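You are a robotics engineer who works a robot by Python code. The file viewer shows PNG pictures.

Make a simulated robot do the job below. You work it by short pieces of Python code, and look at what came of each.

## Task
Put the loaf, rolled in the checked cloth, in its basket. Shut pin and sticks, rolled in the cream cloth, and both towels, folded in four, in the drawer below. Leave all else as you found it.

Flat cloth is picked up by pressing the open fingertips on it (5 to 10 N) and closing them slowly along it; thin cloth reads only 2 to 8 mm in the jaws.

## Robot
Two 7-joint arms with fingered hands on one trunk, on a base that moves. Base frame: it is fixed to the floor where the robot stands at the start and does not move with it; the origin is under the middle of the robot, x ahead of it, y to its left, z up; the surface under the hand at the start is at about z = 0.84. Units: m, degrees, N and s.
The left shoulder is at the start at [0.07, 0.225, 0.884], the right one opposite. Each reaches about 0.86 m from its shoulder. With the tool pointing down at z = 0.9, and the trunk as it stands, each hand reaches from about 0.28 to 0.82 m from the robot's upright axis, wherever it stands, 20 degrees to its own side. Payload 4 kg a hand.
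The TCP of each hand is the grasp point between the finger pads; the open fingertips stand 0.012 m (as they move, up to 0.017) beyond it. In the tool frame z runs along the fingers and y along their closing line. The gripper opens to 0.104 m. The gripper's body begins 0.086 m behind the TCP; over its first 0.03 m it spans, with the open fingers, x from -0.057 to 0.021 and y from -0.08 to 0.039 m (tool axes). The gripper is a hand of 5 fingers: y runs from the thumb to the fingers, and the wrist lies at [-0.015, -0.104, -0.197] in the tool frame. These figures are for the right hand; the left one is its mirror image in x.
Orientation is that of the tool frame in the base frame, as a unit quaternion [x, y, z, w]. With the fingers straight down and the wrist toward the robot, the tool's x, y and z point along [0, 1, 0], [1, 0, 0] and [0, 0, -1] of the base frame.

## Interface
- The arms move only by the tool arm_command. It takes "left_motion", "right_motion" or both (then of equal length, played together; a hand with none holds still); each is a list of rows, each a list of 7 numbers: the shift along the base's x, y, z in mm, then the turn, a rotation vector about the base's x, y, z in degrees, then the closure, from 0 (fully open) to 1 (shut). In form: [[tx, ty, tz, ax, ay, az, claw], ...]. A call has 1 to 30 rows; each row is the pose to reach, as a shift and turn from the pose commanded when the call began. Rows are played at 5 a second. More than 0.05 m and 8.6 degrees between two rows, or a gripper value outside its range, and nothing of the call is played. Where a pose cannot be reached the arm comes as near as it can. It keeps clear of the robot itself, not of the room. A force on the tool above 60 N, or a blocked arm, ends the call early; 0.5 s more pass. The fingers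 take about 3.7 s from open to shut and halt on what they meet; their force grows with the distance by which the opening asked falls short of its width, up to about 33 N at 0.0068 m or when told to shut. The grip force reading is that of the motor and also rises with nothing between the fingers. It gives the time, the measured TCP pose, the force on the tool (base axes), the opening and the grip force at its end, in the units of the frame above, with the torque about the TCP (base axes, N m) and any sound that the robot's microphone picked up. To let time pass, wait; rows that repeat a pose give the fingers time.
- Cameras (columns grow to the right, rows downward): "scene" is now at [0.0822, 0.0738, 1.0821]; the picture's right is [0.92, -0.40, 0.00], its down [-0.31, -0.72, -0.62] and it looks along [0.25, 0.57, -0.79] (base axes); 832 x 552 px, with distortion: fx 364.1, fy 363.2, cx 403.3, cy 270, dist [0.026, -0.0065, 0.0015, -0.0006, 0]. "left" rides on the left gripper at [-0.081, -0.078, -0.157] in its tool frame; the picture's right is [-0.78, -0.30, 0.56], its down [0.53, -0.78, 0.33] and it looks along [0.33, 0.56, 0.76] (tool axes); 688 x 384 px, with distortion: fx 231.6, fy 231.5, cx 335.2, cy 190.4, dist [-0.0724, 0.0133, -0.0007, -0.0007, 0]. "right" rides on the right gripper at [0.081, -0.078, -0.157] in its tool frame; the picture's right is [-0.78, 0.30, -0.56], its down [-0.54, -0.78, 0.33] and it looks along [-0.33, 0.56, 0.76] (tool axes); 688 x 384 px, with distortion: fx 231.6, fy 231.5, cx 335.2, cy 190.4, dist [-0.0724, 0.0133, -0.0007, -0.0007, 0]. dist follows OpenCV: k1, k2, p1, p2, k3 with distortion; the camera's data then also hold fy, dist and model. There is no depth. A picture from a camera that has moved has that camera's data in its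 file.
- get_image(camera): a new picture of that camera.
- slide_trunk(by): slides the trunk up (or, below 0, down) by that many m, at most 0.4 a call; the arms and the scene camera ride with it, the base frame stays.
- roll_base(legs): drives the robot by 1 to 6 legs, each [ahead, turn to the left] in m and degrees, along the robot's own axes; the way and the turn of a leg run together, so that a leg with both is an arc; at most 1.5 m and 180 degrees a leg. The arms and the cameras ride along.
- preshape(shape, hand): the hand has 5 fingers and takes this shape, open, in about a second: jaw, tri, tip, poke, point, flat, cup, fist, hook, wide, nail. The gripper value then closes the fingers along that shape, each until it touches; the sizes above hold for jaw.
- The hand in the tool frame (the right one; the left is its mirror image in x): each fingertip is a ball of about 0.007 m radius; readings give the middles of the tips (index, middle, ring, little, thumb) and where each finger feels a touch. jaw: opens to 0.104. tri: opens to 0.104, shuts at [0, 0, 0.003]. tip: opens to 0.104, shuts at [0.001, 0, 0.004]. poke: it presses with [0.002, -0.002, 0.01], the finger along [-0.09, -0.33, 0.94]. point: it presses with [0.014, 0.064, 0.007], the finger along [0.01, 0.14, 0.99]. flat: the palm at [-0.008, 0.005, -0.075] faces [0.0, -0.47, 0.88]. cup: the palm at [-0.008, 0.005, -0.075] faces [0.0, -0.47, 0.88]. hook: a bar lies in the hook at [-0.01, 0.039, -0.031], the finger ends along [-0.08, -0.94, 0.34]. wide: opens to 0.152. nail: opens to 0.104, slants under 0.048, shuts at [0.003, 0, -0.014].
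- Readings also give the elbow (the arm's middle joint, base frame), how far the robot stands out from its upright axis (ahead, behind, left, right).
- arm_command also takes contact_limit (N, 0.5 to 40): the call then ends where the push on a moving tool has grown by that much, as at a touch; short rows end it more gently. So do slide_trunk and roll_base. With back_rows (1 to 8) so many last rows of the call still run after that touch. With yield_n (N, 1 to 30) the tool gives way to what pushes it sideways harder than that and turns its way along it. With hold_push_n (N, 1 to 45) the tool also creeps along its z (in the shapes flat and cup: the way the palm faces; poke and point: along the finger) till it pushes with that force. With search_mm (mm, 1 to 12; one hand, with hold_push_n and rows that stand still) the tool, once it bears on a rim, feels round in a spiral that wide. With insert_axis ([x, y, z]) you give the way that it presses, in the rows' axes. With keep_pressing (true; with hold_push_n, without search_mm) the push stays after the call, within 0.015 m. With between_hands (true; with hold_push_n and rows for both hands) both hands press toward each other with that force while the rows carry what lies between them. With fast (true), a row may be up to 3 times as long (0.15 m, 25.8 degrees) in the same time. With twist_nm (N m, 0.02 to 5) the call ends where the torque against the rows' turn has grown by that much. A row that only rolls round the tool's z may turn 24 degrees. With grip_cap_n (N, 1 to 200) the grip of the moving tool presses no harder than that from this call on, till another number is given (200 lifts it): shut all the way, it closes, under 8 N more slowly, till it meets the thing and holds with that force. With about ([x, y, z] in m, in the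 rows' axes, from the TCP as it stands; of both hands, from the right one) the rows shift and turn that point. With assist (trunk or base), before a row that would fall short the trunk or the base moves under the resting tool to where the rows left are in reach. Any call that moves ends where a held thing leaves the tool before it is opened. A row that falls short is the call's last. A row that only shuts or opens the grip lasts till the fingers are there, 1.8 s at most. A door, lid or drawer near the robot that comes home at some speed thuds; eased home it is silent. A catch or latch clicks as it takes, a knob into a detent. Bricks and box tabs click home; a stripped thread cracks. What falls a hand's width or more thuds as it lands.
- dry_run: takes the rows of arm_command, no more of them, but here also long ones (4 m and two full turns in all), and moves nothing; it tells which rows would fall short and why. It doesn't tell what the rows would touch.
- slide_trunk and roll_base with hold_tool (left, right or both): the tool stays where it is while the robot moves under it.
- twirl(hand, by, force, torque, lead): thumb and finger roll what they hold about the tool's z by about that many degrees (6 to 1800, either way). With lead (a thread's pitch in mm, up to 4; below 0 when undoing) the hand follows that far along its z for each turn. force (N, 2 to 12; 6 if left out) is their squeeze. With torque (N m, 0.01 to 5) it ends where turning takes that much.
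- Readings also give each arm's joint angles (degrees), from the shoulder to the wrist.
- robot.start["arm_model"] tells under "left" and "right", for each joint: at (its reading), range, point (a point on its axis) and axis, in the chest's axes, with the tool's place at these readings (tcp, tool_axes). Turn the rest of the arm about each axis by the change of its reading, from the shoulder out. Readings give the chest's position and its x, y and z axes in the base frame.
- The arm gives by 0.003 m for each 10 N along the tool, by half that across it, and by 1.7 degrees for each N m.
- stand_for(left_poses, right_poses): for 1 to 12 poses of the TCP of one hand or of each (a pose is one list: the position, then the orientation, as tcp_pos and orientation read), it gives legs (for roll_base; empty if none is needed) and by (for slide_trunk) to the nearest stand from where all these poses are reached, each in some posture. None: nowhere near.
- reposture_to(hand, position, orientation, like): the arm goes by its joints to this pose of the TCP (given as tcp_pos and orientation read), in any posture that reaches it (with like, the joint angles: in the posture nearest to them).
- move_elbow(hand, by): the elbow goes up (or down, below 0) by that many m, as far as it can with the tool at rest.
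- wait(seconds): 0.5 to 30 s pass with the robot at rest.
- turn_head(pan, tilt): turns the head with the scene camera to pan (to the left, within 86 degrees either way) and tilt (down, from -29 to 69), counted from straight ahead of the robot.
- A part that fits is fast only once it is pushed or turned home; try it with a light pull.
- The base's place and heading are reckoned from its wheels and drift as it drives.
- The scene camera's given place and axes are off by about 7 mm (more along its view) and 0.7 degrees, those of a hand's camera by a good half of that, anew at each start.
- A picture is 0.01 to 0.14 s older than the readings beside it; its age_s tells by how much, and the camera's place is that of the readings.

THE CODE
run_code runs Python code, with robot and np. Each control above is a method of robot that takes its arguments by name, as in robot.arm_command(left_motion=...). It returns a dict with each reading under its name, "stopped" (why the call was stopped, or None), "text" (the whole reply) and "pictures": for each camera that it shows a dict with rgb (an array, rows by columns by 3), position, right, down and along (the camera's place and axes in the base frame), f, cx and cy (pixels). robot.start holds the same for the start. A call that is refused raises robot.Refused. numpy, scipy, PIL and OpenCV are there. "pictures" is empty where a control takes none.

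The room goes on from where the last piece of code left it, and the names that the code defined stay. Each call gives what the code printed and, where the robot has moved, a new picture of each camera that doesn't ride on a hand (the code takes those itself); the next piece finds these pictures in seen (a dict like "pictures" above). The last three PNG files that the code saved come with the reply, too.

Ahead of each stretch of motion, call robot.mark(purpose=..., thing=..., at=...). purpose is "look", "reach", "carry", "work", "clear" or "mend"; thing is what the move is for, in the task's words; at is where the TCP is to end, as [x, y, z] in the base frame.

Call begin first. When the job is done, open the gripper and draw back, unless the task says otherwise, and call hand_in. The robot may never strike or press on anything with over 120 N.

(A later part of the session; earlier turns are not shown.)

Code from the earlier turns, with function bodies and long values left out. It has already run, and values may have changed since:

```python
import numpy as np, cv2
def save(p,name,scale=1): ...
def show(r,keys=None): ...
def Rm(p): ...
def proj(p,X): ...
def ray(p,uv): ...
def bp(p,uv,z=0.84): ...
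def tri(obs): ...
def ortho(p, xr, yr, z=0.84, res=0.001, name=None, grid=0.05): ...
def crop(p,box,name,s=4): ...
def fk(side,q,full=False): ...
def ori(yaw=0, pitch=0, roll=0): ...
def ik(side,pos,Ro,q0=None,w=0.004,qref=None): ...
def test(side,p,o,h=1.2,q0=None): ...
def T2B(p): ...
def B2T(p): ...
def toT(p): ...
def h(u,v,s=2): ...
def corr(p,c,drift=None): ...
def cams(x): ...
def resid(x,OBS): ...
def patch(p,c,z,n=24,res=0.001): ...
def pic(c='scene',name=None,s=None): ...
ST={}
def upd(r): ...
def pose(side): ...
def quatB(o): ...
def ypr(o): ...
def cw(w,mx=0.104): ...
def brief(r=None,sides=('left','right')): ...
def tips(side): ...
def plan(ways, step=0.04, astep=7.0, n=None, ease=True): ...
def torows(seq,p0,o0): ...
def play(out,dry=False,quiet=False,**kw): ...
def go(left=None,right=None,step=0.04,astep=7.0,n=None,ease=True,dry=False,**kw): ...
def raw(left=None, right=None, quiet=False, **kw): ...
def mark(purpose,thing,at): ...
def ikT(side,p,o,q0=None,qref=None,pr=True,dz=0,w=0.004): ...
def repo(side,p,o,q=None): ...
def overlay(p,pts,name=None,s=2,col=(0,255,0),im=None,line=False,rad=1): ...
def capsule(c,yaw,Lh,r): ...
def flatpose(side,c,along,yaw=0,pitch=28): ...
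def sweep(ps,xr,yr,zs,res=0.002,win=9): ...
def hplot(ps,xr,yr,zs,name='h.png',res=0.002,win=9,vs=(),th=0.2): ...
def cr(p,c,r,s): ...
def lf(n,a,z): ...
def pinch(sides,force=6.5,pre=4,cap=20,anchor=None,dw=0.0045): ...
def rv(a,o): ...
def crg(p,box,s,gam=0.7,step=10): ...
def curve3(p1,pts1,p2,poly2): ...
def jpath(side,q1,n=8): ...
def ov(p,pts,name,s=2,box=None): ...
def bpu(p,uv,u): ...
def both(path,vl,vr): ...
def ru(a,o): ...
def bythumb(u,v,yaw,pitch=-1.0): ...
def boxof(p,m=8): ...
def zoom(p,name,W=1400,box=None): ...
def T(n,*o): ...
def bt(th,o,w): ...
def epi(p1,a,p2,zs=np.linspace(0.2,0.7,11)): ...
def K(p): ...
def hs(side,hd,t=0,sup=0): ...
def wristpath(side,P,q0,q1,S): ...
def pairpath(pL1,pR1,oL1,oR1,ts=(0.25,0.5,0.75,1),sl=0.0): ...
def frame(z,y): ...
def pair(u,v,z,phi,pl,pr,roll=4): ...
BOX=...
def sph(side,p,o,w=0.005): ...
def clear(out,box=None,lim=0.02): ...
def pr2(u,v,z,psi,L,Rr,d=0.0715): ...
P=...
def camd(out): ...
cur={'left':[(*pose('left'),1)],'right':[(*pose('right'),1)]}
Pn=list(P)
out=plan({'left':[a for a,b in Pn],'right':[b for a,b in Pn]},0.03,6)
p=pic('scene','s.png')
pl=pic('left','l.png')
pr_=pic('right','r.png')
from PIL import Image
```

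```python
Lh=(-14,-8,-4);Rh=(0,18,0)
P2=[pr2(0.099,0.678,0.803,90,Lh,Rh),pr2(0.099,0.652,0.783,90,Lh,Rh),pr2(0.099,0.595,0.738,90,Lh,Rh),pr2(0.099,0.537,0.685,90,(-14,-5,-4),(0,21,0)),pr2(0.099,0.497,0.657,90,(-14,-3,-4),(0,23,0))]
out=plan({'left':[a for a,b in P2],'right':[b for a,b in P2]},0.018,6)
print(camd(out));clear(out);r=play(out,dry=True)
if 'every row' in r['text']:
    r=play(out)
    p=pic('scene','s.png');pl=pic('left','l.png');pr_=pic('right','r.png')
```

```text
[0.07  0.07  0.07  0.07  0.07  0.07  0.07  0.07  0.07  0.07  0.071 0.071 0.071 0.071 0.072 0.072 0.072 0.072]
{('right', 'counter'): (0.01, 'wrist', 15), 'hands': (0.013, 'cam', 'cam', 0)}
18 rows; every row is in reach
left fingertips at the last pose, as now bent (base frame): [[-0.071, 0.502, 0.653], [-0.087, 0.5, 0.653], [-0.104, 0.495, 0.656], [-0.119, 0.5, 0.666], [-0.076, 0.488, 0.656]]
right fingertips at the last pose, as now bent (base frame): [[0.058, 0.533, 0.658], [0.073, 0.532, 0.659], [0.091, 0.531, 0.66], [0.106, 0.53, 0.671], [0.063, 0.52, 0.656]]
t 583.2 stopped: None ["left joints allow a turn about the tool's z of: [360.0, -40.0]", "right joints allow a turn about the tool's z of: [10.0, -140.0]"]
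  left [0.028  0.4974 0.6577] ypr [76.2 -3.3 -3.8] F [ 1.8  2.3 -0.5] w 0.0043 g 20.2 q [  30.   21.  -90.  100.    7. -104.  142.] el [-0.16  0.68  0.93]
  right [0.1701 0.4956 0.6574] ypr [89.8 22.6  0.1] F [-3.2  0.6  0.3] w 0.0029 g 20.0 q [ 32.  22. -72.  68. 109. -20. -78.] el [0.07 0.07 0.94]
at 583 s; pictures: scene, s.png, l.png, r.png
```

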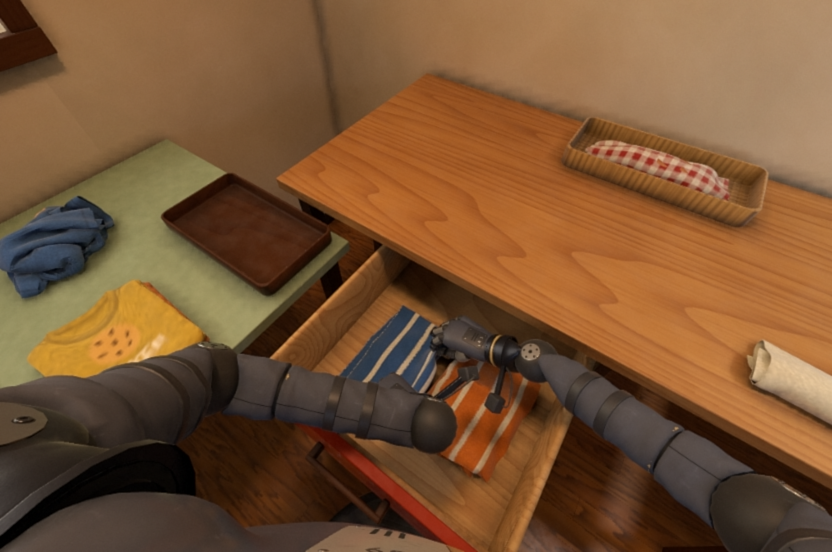

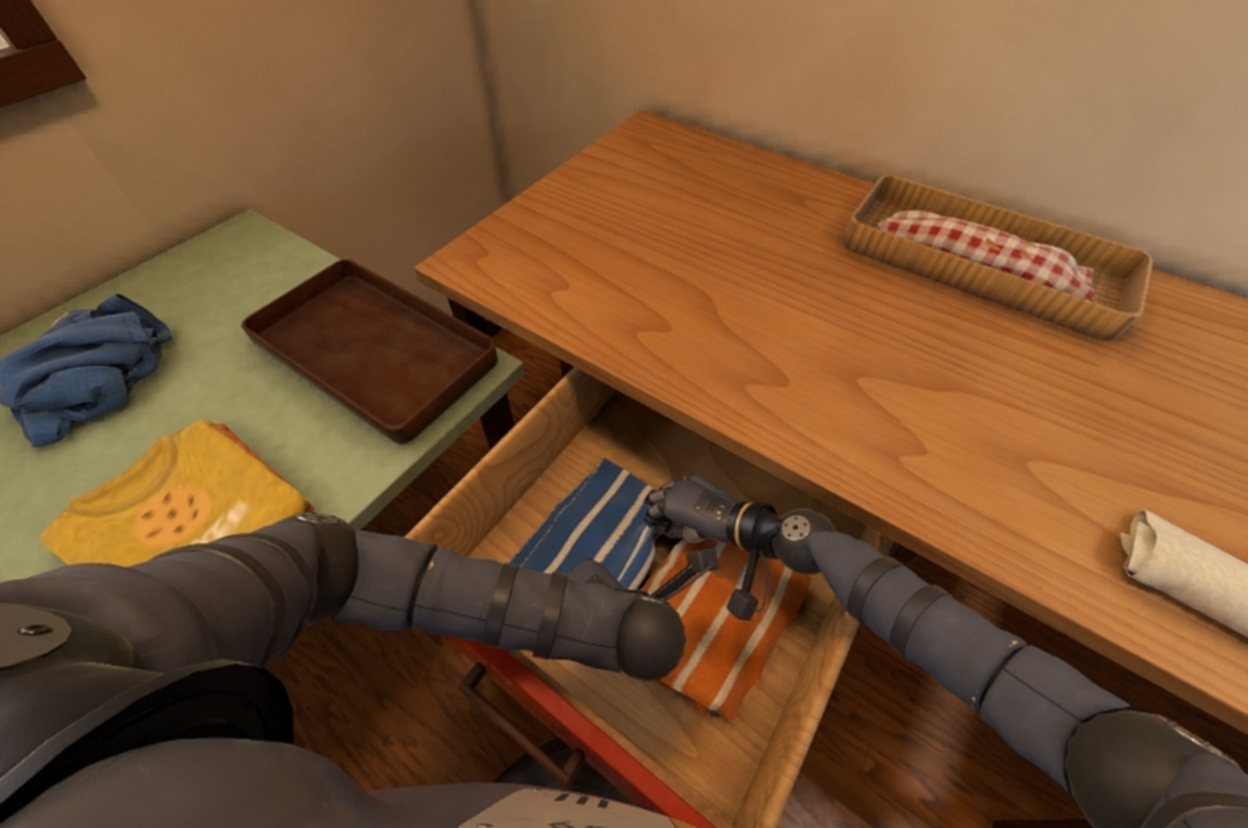

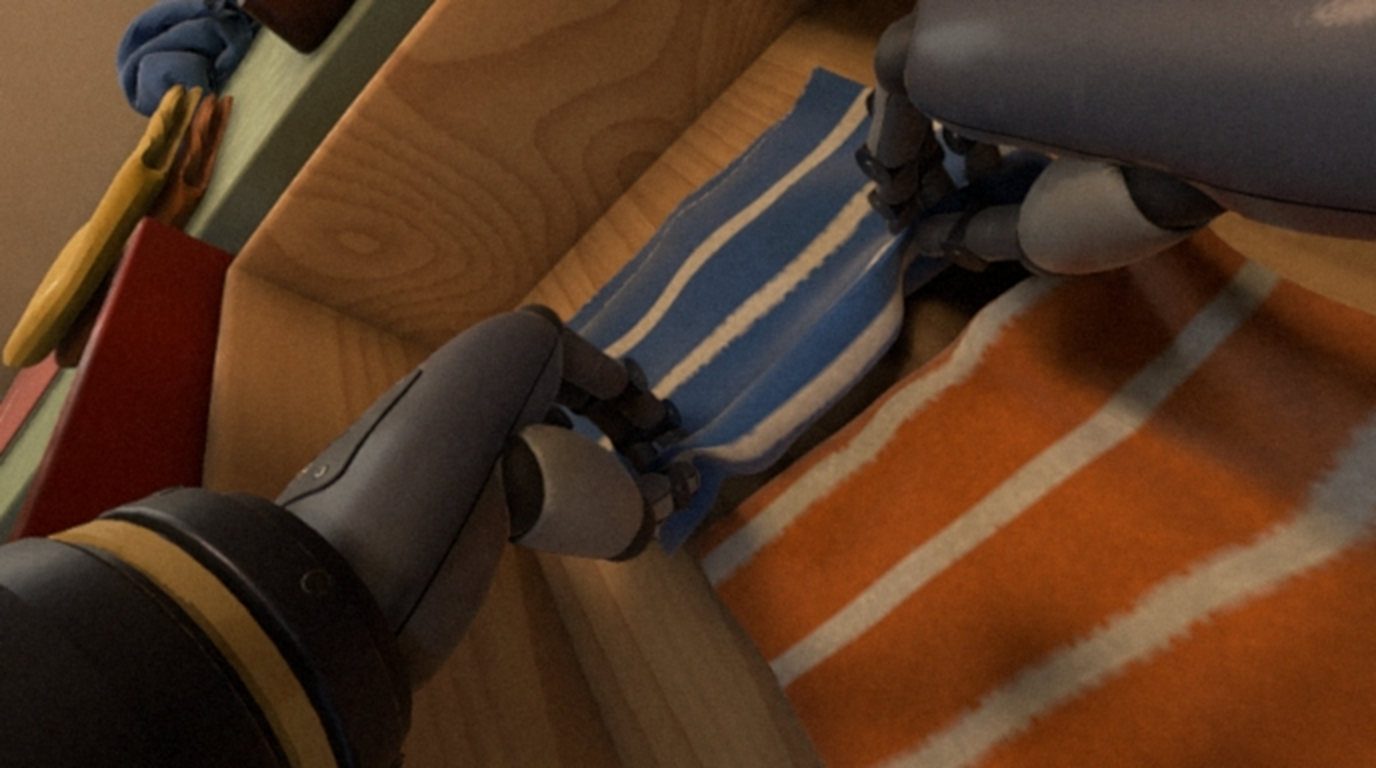

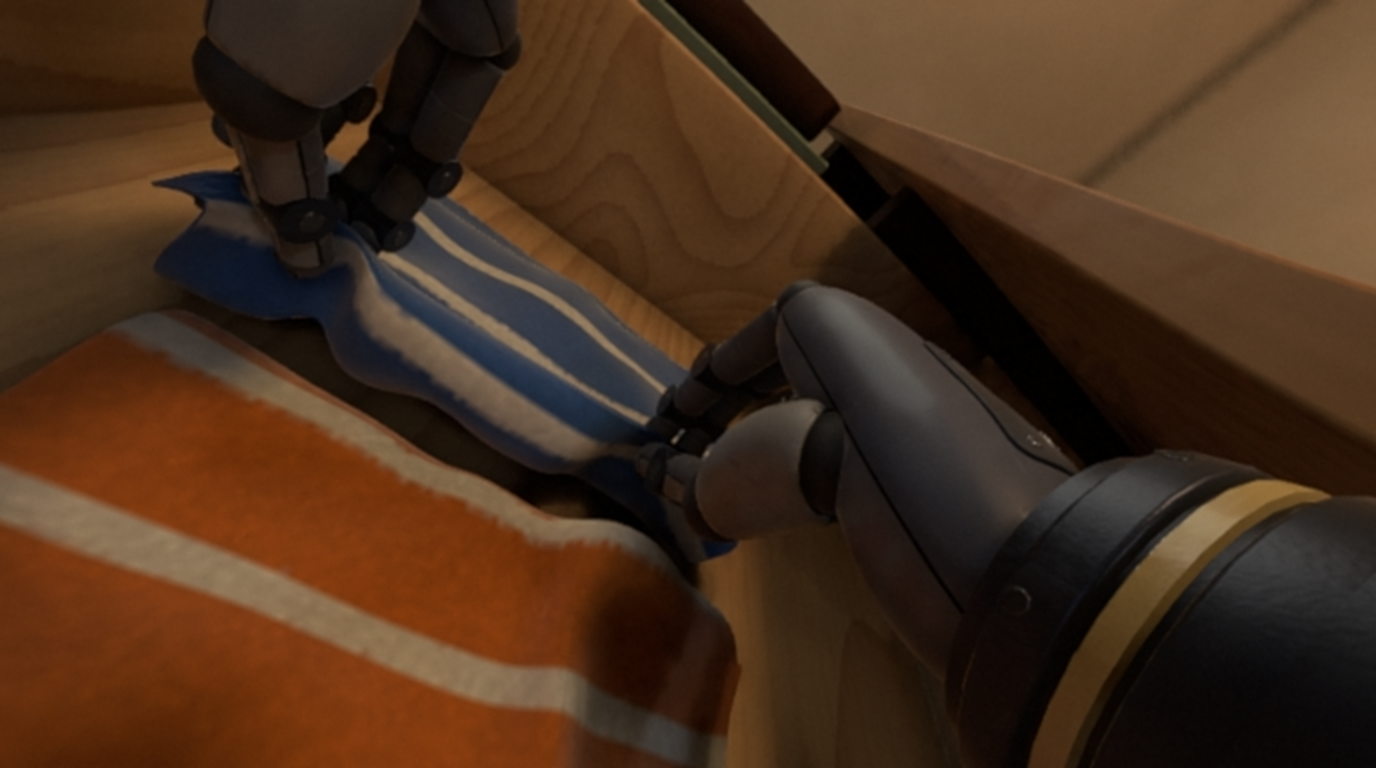

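```python
print(BOX)
pL,oL=pose('left');pR,oR=pose('right')
c1=cw(0.028)
wl=[(pL+[0,-0.006,-0.008],oL,1),(pL+[0,-0.012,-0.008],oL,cw(0.015)),(pL+[0,-0.022,0.004],oL,c1),(pL+[0,-0.03,0.04],oL,c1),(pL+[-0.0,-0.0,0.11],ori(72,-3,-4),c1)]
wr=[(pR+[0,-0.006,-0.003],oR,1),(pR+[0,-0.012,-0.002],oR,cw(0.015)),(pR+[0,-0.022,0.008],oR,c1),(pR+[0,-0.03,0.043],oR,c1),(pR+[-0.0,-0.04,0.11],ori(90,20,0),c1)]
out=plan({'left':wl,'right':wr},0.02,6)
print(camd(out));clear(out);r=play(out,dry=True)
```

```text
{'counter': ([0.24, -0.31, 0.81], [0.9, 1.02, 0.84]), 'panel': ([-0.12, 0.21, 0.59], [-0.097, 0.76, 0.805]), 'front': ([-0.1, 0.24, 0.6], [-0.079, 0.73, 0.767]), 'lwall': ([-0.1, 0.71, 0.6], [0.45, 0.728, 0.767]), 'rwall': ([-0.1, 0.232, 0.6], [0.45, 0.252, 0.767]), 'floor': ([-0.1, 0.24, 0.59], [0.45, 0.73, 0.618]), 'green': ([-0.6, 0.79, 0.74], [0.235, 1.4, 0.8])}
[0.07  0.069 0.069 0.069 0.07  0.07  0.071 0.072 0.076 0.083 0.09  0.094]
{('left', 'floor'): (0.019, 'tipM', 1), ('right', 'counter'): (0.01, 'wrist', 4), ('right', 'rwall'): (0.019, 'wrist', 3), 'hands': (0.012, 'cam', 'cam', 2)}
12 rows; every row is in reach
left fingertips at the last pose, as now bent (base frame): [[-0.07, 0.502, 0.763], [-0.087, 0.501, 0.763], [-0.103, 0.497, 0.766], [-0.119, 0.503, 0.776], [-0.076, 0.488, 0.766]]
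right fingertips at the last pose, as now bent (base frame): [[0.066, 0.494, 0.768], [0.081, 0.493, 0.768], [0.1, 0.492, 0.77], [0.114, 0.491, 0.781], [0.071, 0.48, 0.766]]
at 583 s; pictures: scene
```

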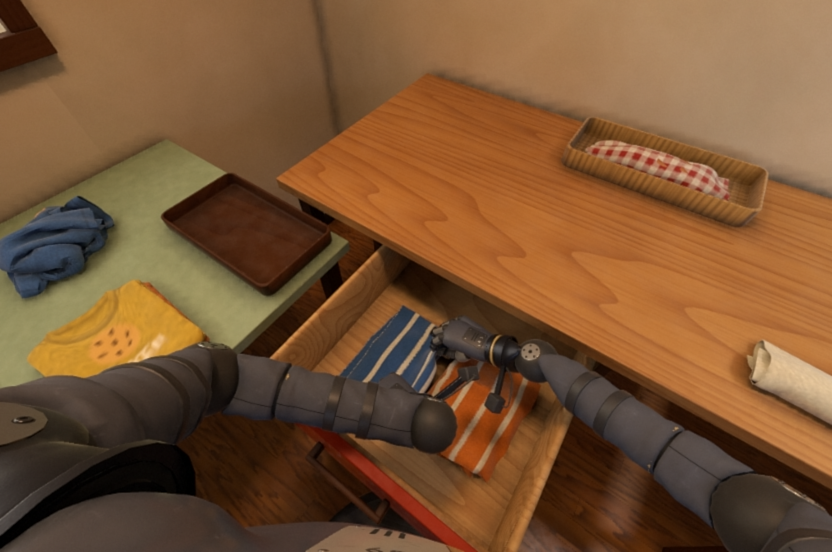

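```python
mark('clear','blue towel',wl[-1][0])
out=plan({'left':wl,'right':wr},0.02,6,n=16)
r=play(out)
p=pic('scene','s.png');pl=pic('left','l.png');pr_=pic('right','r.png')
```

```text
t 586.9 stopped: None ["left joints allow a turn about the tool's z of: [360.0, -10.0]", "right joints allow a turn about the tool's z of: [0.0, 0.0]"]
  left [0.0271 0.497  0.767 ] ypr [72.1 -2.8 -4.4] F [-0.7 -0.7 -0.1] w 0.0283 g 0.0 q [  50.   23. -102.  119.   26. -115.  152.] el [-0.08  0.72  1.  ]
  right [0.1717 0.4564 0.7677] ypr [89.9 20.5 -0.2] F [-0.5 -0.8  0.8] w 0.0281 g 0.1 q [ 50.  38. -90.  96.  80. -15. -28.] el [0.13 0.01 1.03]
at 587 s; pictures: scene, s.png, l.png, r.png
```

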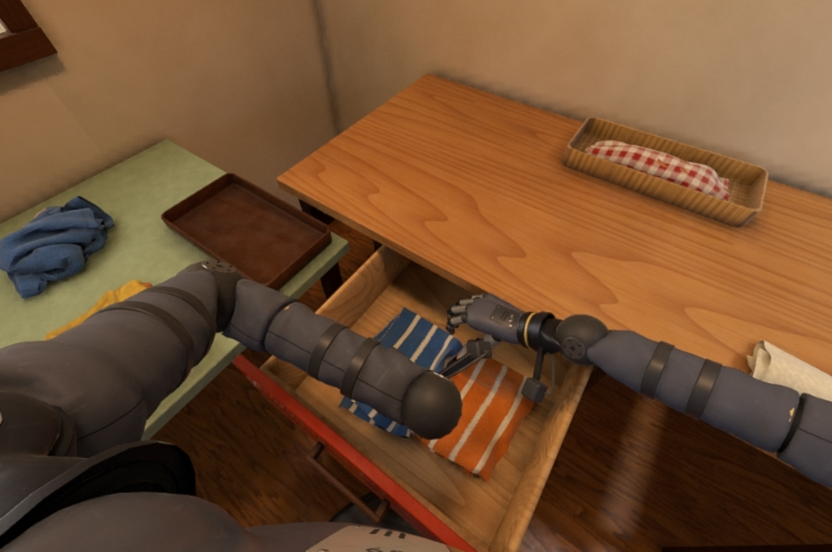

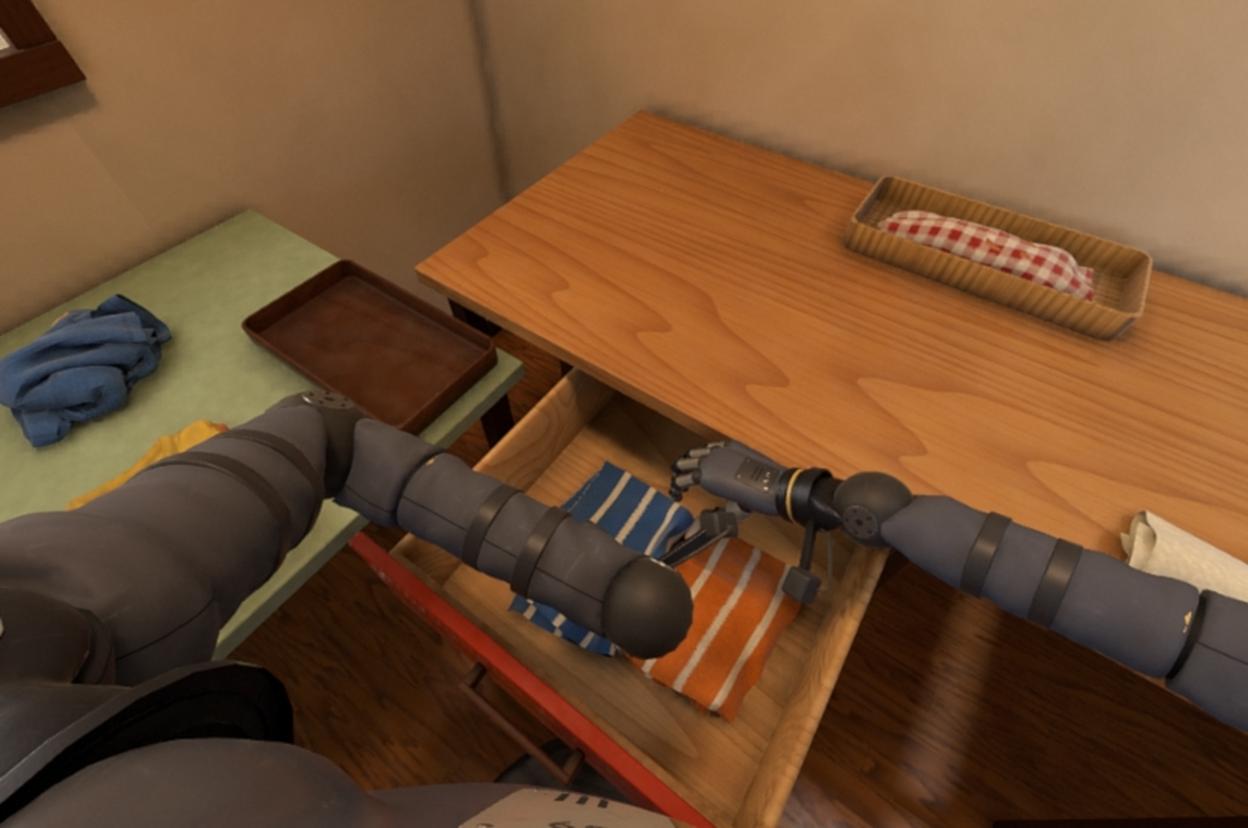

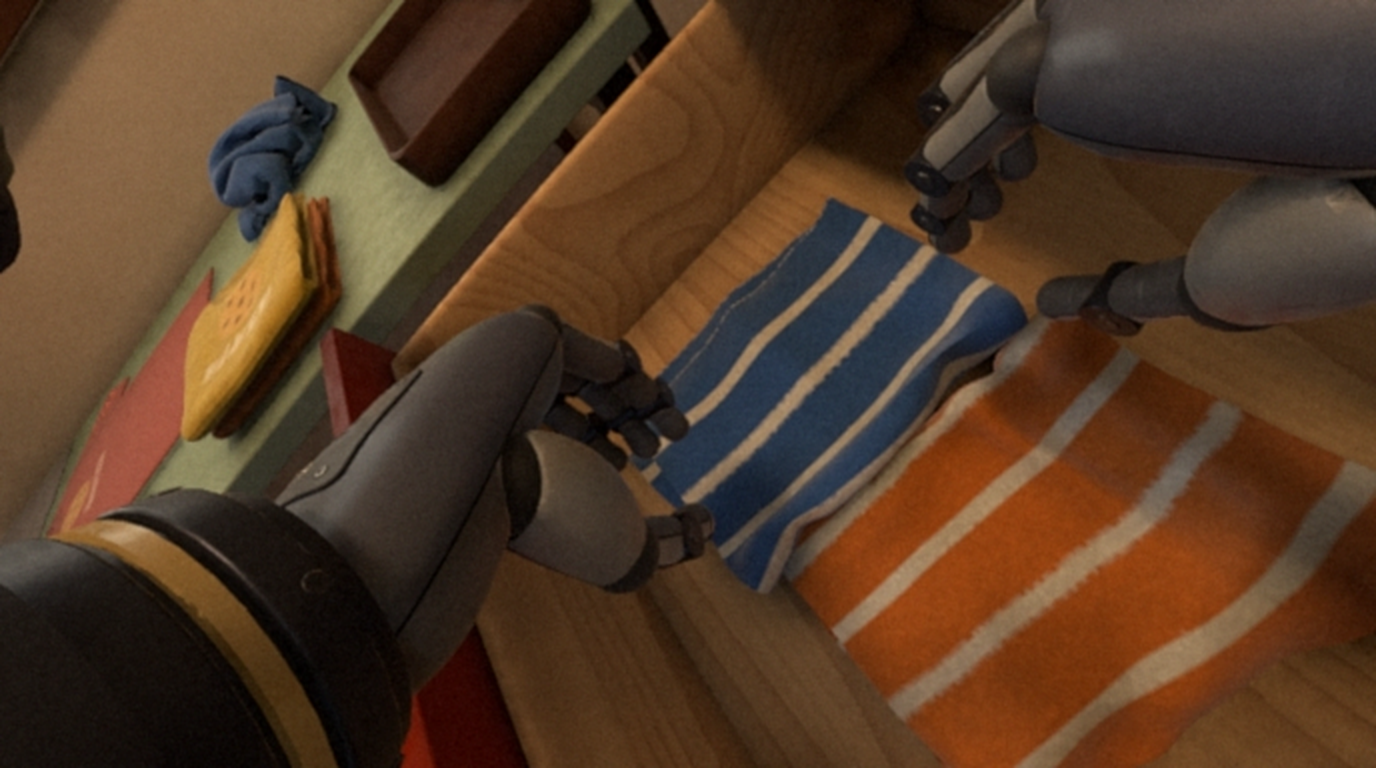

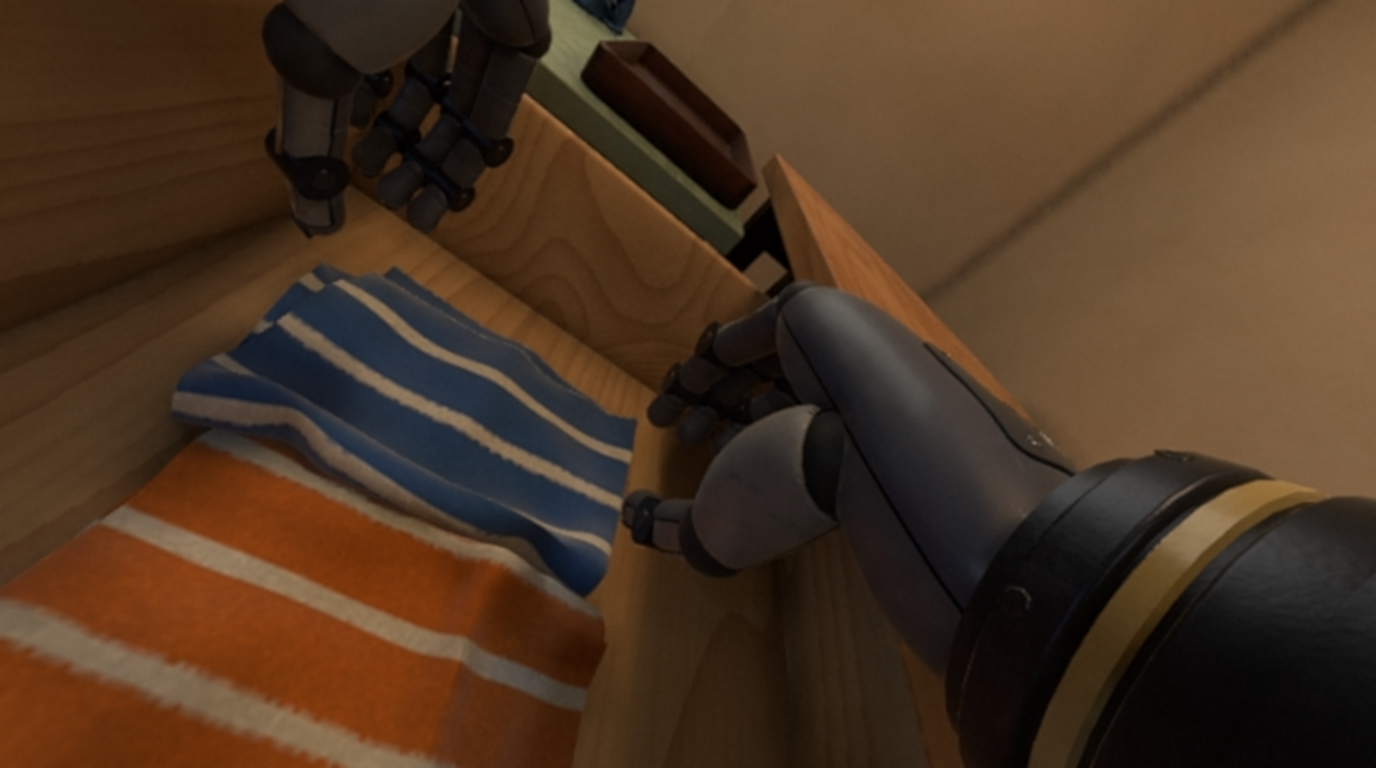

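```python
mark('look','cream roll with pin and sticks',pose('right')[0])
r=upd(robot.turn_head(pan=-18,tilt=54))
p=pic('scene','s.png')
ortho(p,(0.15,0.55),(-0.4,0.2),0.865,0.0006,'o.png',0.05)
```

```text
at 588 s; pictures: scene, s.png, o.png
```

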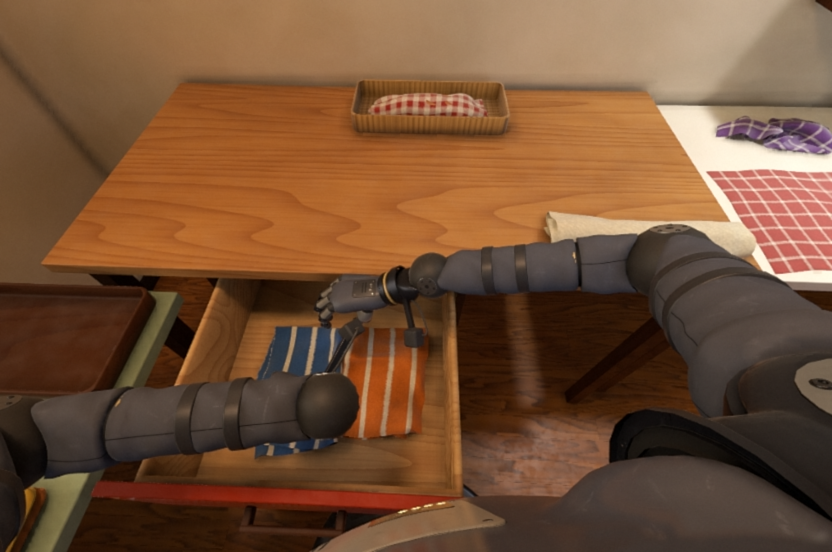

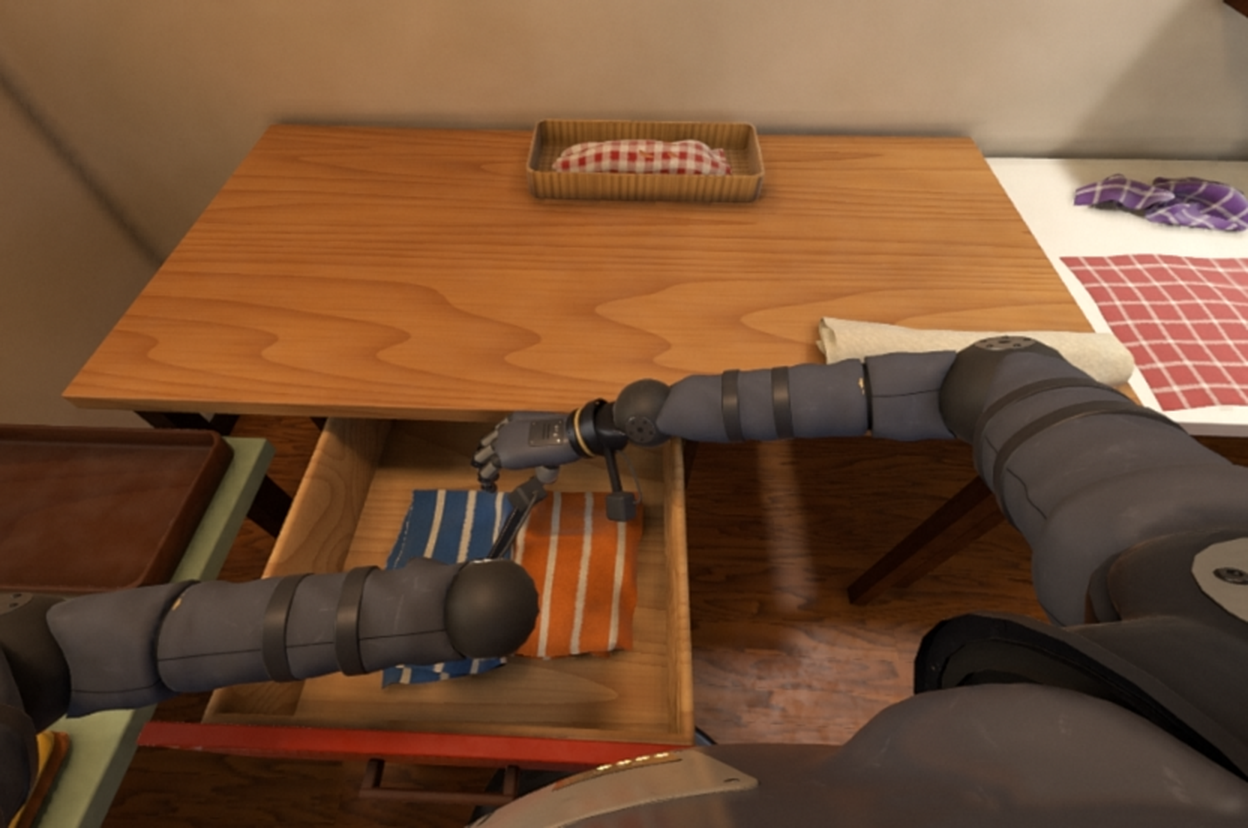

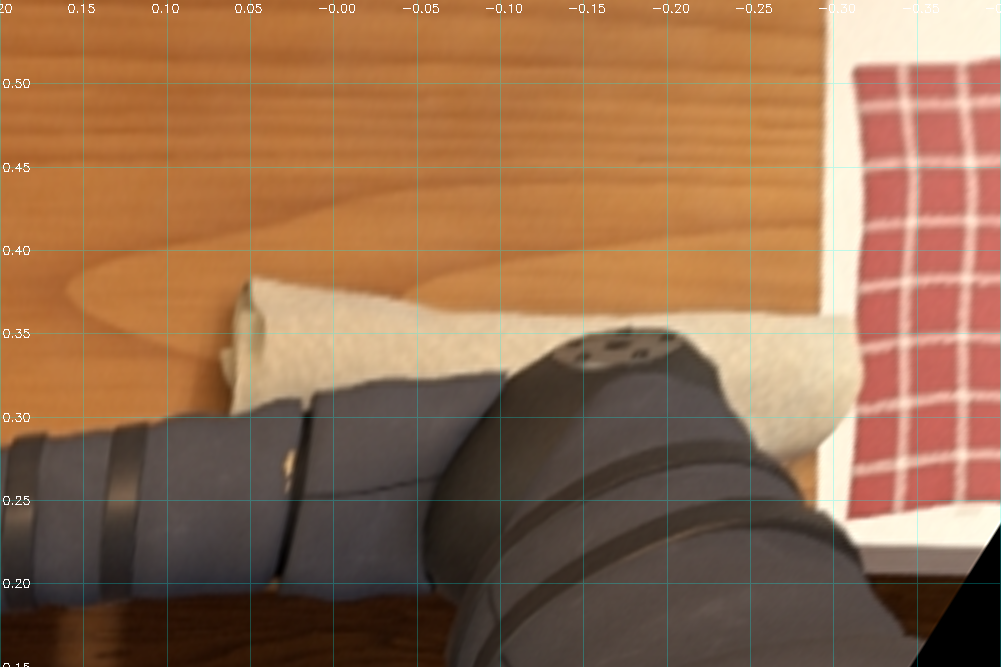

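```python
co=cw(0.09)
wr=[((0.165,0.41,0.85),ori(80,15),cw(0.04)),((0.19,0.27,0.935),ori(55,8),cw(0.06)),((0.27,0.05,0.975),ori(22,2),cw(0.08)),((0.315,-0.09,0.965),ori(3,0),co),((0.32,-0.115,0.945),ori(-2,0),co)]
wl=[((0.045,0.53,0.83),ori(55,12,-4),cw(0.02)),((0.04,0.55,0.875),ori(25,42,0),cw(0.01)),((-0.05,0.54,0.88),ori(0,62),1),((-0.15,0.53,0.85),ori(0,62),1),((-0.165,0.52,0.77),ori(0,62),1)]
out=plan({'left':wl,'right':wr},0.04,7)
clear(out,lim=0.04);r=play(out,dry=True)
```

```text
{('left', 'panel'): (0.03, 'tipM', 23), ('right', 'counter'): (0.011, 'knL', 0), 'hands': (0.027, 'cam', 'cam', 2)}
25 rows; left hand would fall short: row 8, 9, 10, 11, 12, 13, 14, 15, 16, 17, 18, 19, 20, 21, 22, 23, 24, 25 (row 8: joint 6, 7 at its end (1 is at the shoulder); short by 0.008 m and 6.0 degrees; another posture of the arm reaches the last pose; with assist the robot looks for a place from which the rows are in reach)
left fingertips at the last pose, as now bent (base frame): [[-0.255, 0.471, 0.787], [-0.259, 0.488, 0.787], [-0.265, 0.503, 0.789], [-0.278, 0.515, 0.796], [-0.277, 0.473, 0.749]]
right fingertips at the last pose, as now bent (base frame): [[0.356, -0.036, 0.941], [0.359, -0.053, 0.941], [0.363, -0.07, 0.945], [0.368, -0.084, 0.957], [0.315, -0.05, 0.942]]
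at 588 s; pictures: scene
```

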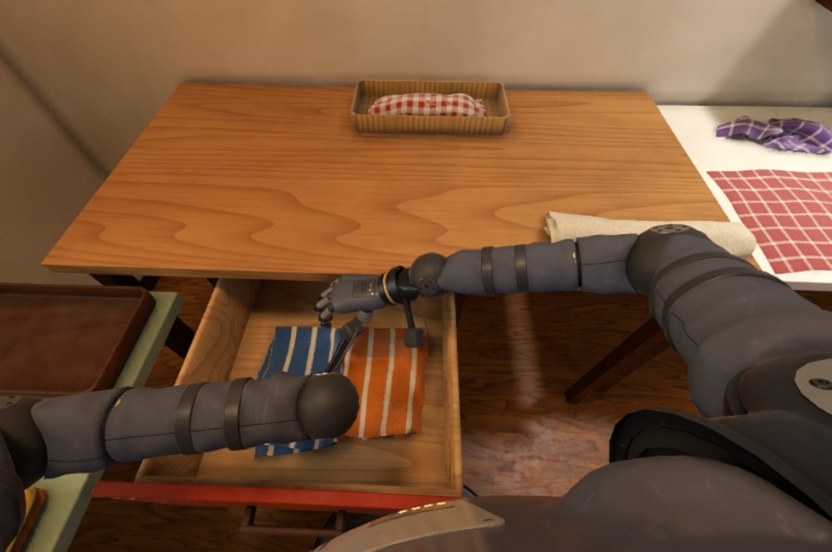

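```python
am=robot.start['arm_model']['left']
print(am.keys() if isinstance(am,dict) else type(am))
try: print([j['range'] for j in am['joints']])
except Exception as e: print(am)
q=np.array(ST['left_joint angles']);print(q)
for w in [((0.06,0.55,0.82),ori(45,-3,-4)),((0.10,0.57,0.86),ori(15,0,0)),((0.10,0.57,0.88),ori(0,25,0)),((0.04,0.55,0.88),ori(0,50)),((-0.05,0.54,0.88),ori(0,62)),((-0.15,0.53,0.85),ori(0,62)),((-0.165,0.52,0.77),ori(0,62))]:
    q=ikT('left',np.array(w[0]),w[1],q,qref=q)
```

```text
dict_keys(['at', 'range', 'point', 'axis', 'slides', 'tcp', 'tool_axes'])
{'at': [19.21, 88.42, 28.09, 125.27, 94.74, -99.28, 35.04], 'range': [[-66.0, 170.0], [-23.0, 147.0], [-147.0, 147.0], [2.0, 144.0], [-164.0, 164.0], [-115.0, 115.0], [-172.0, 172.0]], 'point': [[0.0699, 0.1548, 0.0001], [0.0699, 0.2248, 0.0001], [0.0708, 0.3238, -0.0024], [0.0864, 0.5549, 0.0063], [0.1488, 0.5152, 0.0754], [0.2644, 0.3957, 0.205], [0.2975, 0.3958, 0.161]], 'axis': [[0.0, -1.0, -0.0002], [0.9443, -0.0001, 0.3291], [-0.0091, -0.9996, 0.0258], [0.7349, -0.0242, -0.6778], [-0.5484, 0.5667, -0.6149], [-0.4583, -0.8187, -0.3458], [-0.6018, -0.0004, 0.7986]], 'slides': [False, False, False, False, False, False, False], 'tcp': [0.3689, 0.3808, 0.0077], 'tool_axes': [[-0.0003, 1.0, 0.0003], [1.0, 0.0003, 0.0], [0.0, 0.0003, -1.0]]}
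[  50.5   22.6 -101.7  118.8   25.9 -115.3  152.5]
left [0.06 0.55 0.82] [  65.   38. -105.  130.   25.  -97.  125.] err 0.000 0.0 elbow [-0.1   0.8   1.08]
left [0.1  0.57 0.86] [  78.   46. -109.  130.   26.  -75.   95.] err 0.000 0.0 elbow [-0.13  0.83  1.15]
left [0.1  0.57 0.88] [  69.   57. -115.  136.  -18.  -64.   98.] err 0.000 0.0 elbow [-0.19  0.85  1.13]
left [0.04 0.55 0.88] [  51.   56. -126.  133.  -69.  -82.  114.] err 0.000 0.0 elbow [-0.22  0.84  1.07]
left [-0.05  0.54  0.88] [  38.   55. -133.  127.  -96.  -98.  115.] err 0.000 0.0 elbow [-0.25  0.82  1.04]
left [-0.15  0.53  0.85] [  24.   52. -138.  117. -108. -109.  114.] err 0.000 0.0 elbow [-0.29  0.8   1.  ]
left [-0.165  0.52   0.77 ] [  16.   43. -133.   99. -103. -113.  123.] err 0.000 0.0 elbow [-0.29  0.76  0.96]
at 588 s; pictures: none, as the robot has not moved
```

```python
wl=[((0.06,0.55,0.82),ori(45,-3,-4),cw(0.02)),((0.10,0.58,0.86),ori(12,2,0),cw(0.01)),((0.10,0.58,0.875),ori(-8,25,0),1),((0.03,0.575,0.875),ori(-18,48),1),((-0.06,0.57,0.87),ori(-24,56),1),((-0.145,0.565,0.845),ori(-26,56),1),((-0.155,0.56,0.775),ori(-26,52),1)]
q=np.array(ST['left_joint angles'])
for w in wl+[((-0.132,0.56,0.765),ori(-26,52)),((0.0,0.56,0.76),ori(-20,55)),((0.12,0.56,0.755),ori(-14,58)),((0.236,0.56,0.755),ori(-10,60))]:
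    q=ikT('left',np.array(w[0]),w[1],q,qref=q)
out=plan({'left':wl},0.04,7);clear(out,lim=0.04);r=play(out,dry=True)
```

```text
left [0.06 0.55 0.82] [  65.   38. -105.  130.   25.  -97.  125.] err 0.000 0.0 elbow [-0.1   0.8   1.08]
left [0.1  0.58 0.86] [  78.   49. -111.  131.   23.  -71.   93.] err 0.000 0.0 elbow [-0.14  0.84  1.15]
left [0.1   0.58  0.875] [  69.   63. -114.  134.  -20.  -48.   95.] err 0.000 0.0 elbow [-0.22  0.86  1.14]
left [0.03  0.575 0.875] [  60.   71. -129.  128.  -87.  -53.  135.] err 0.000 0.1 elbow [-0.28  0.86  1.13]
left [-0.06  0.57  0.87] [  54.   76. -138.  124. -113.  -67.  145.] err 0.000 0.0 elbow [-0.31  0.86  1.14]
left [-0.145  0.565  0.845] [  44.   75. -144.  117. -122.  -79.  143.] err 0.000 0.0 elbow [-0.32  0.86  1.12]
left [-0.155  0.56   0.775] [  36.   64. -141.  106. -115.  -83.  142.] err 0.000 0.0 elbow [-0.29  0.84  1.07]
left [-0.132  0.56   0.765] [  37.   62. -139.  105. -113.  -81.  143.] err 0.000 0.0 elbow [-0.28  0.84  1.06]
left [0.   0.56 0.76] [  43.   53. -130.  102.  -99.  -75.  145.] err 0.000 0.0 elbow [-0.23  0.83  1.04]
left [0.12  0.56  0.755] [  46.   43. -121.   91.  -88.  -71.  147.] err 0.000 0.0 elbow [-0.18  0.8   1.02]
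left [0.236 0.56  0.755] [  49.   31. -115.   74.  -81.  -66.  152.] err 0.000 0.0 elbow [-0.12  0.75  1.  ]
{('left', 'panel'): (0.012, 'tipL', 27), ('left', 'front'): (0.038, 'tipM', 27)}
28 rows; every row is in reach
left fingertips at the last pose, as now bent (base frame): [[-0.254, 0.506, 0.789], [-0.25, 0.522, 0.789], [-0.249, 0.539, 0.792], [-0.253, 0.555, 0.801], [-0.279, 0.518, 0.756]]
at 588 s; pictures: scene
```

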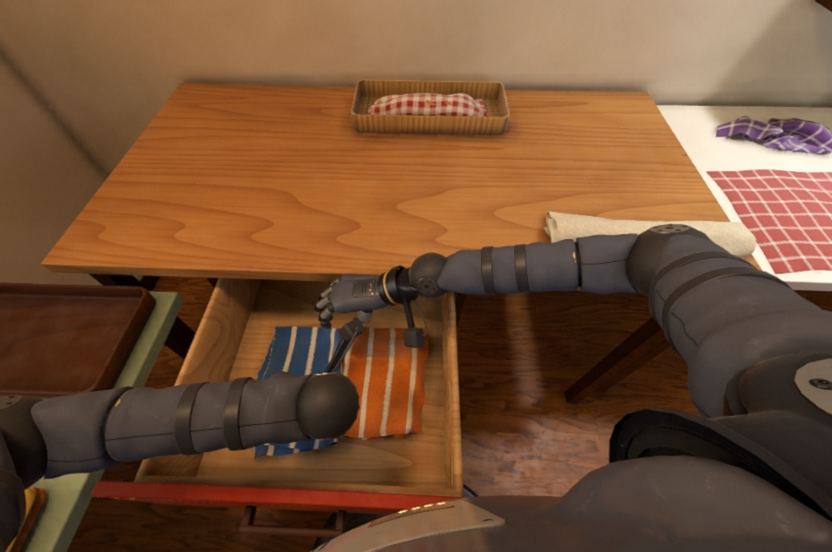

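```python
wl=[((0.06,0.55,0.82),ori(45,-3,-4),cw(0.022)),((0.10,0.58,0.86),ori(12,2,0),cw(0.015)),((0.10,0.58,0.875),ori(-8,25,0),cw(0.01)),((0.03,0.575,0.878),ori(-18,48),cw(0.005)),((-0.06,0.57,0.873),ori(-24,56),1),((-0.148,0.565,0.848),ori(-26,56),1),((-0.162,0.56,0.78),ori(-26,52),1)]
wr=[((0.16,0.41,0.855),ori(80,15),cw(0.04)),((0.18,0.29,0.93),ori(58,9),cw(0.055)),((0.23,0.15,0.97),ori(36,4),cw(0.07)),((0.275,0.03,0.98),ori(19,1),cw(0.082)),((0.305,-0.06,0.975),ori(7,0),co),((0.317,-0.105,0.96),ori(1,0),co),((0.32,-0.113,0.945),ori(-1,0),co)]
out=plan({'left':wl,'right':wr},0.04,7)
clear(out,lim=0.03);r=play(out,dry=True)
if 'every row' in r['text']:
    mark('reach','cream roll with pin and sticks',(0.32,-0.113,0.858))
    r=play(out)
    p=pic('scene','s.png');pr_=pic('right','r.png')
    a=ortho(p,(0.2,0.45),(-0.36,0.12),0.865,0.0005,None,0.05);b=ortho(pr_,(0.2,0.45),(-0.36,0.12),0.865,0.0005,None,0.05)
    Image.fromarray(np.vstack([a,b])).save('o.png')
```

```text
{('left', 'panel'): (0.019, 'tipL', 27), ('right', 'counter'): (0.011, 'knL', 0)}
28 rows; every row is in reach
left fingertips at the last pose, as now bent (base frame): [[-0.261, 0.504, 0.794], [-0.257, 0.521, 0.794], [-0.256, 0.537, 0.797], [-0.26, 0.554, 0.806], [-0.286, 0.517, 0.761]]
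right fingertips at the last pose, as now bent (base frame): [[0.356, -0.034, 0.941], [0.359, -0.051, 0.941], [0.363, -0.067, 0.945], [0.368, -0.081, 0.957], [0.315, -0.048, 0.942]]
t 594.2 stopped: None ["left joints allow a turn about the tool's z of: [70.0, -60.0]", "right joints allow a turn about the tool's z of: [160.0, -10.0]"]
  left [-0.1622  0.5595  0.7798] ypr [-25.8  52.3   0.3] F [2.  0.9 2.6] w 0.0 g 3.0 q [  21.   69. -122.  107. -122.  -77.  145.] el [-0.34  0.84  1.08]
  right [ 0.3205 -0.1129  0.9452] ypr [-0.9  0.1 -0.1] F [-0.1  0.  -0.6] w 0.09 g 0.0 q [ 42. 105. -64. 105.  74. -34.  36.] el [-0.06 -0.2   1.26]
at 594 s; pictures: scene, s.png, r.png, o.png
```

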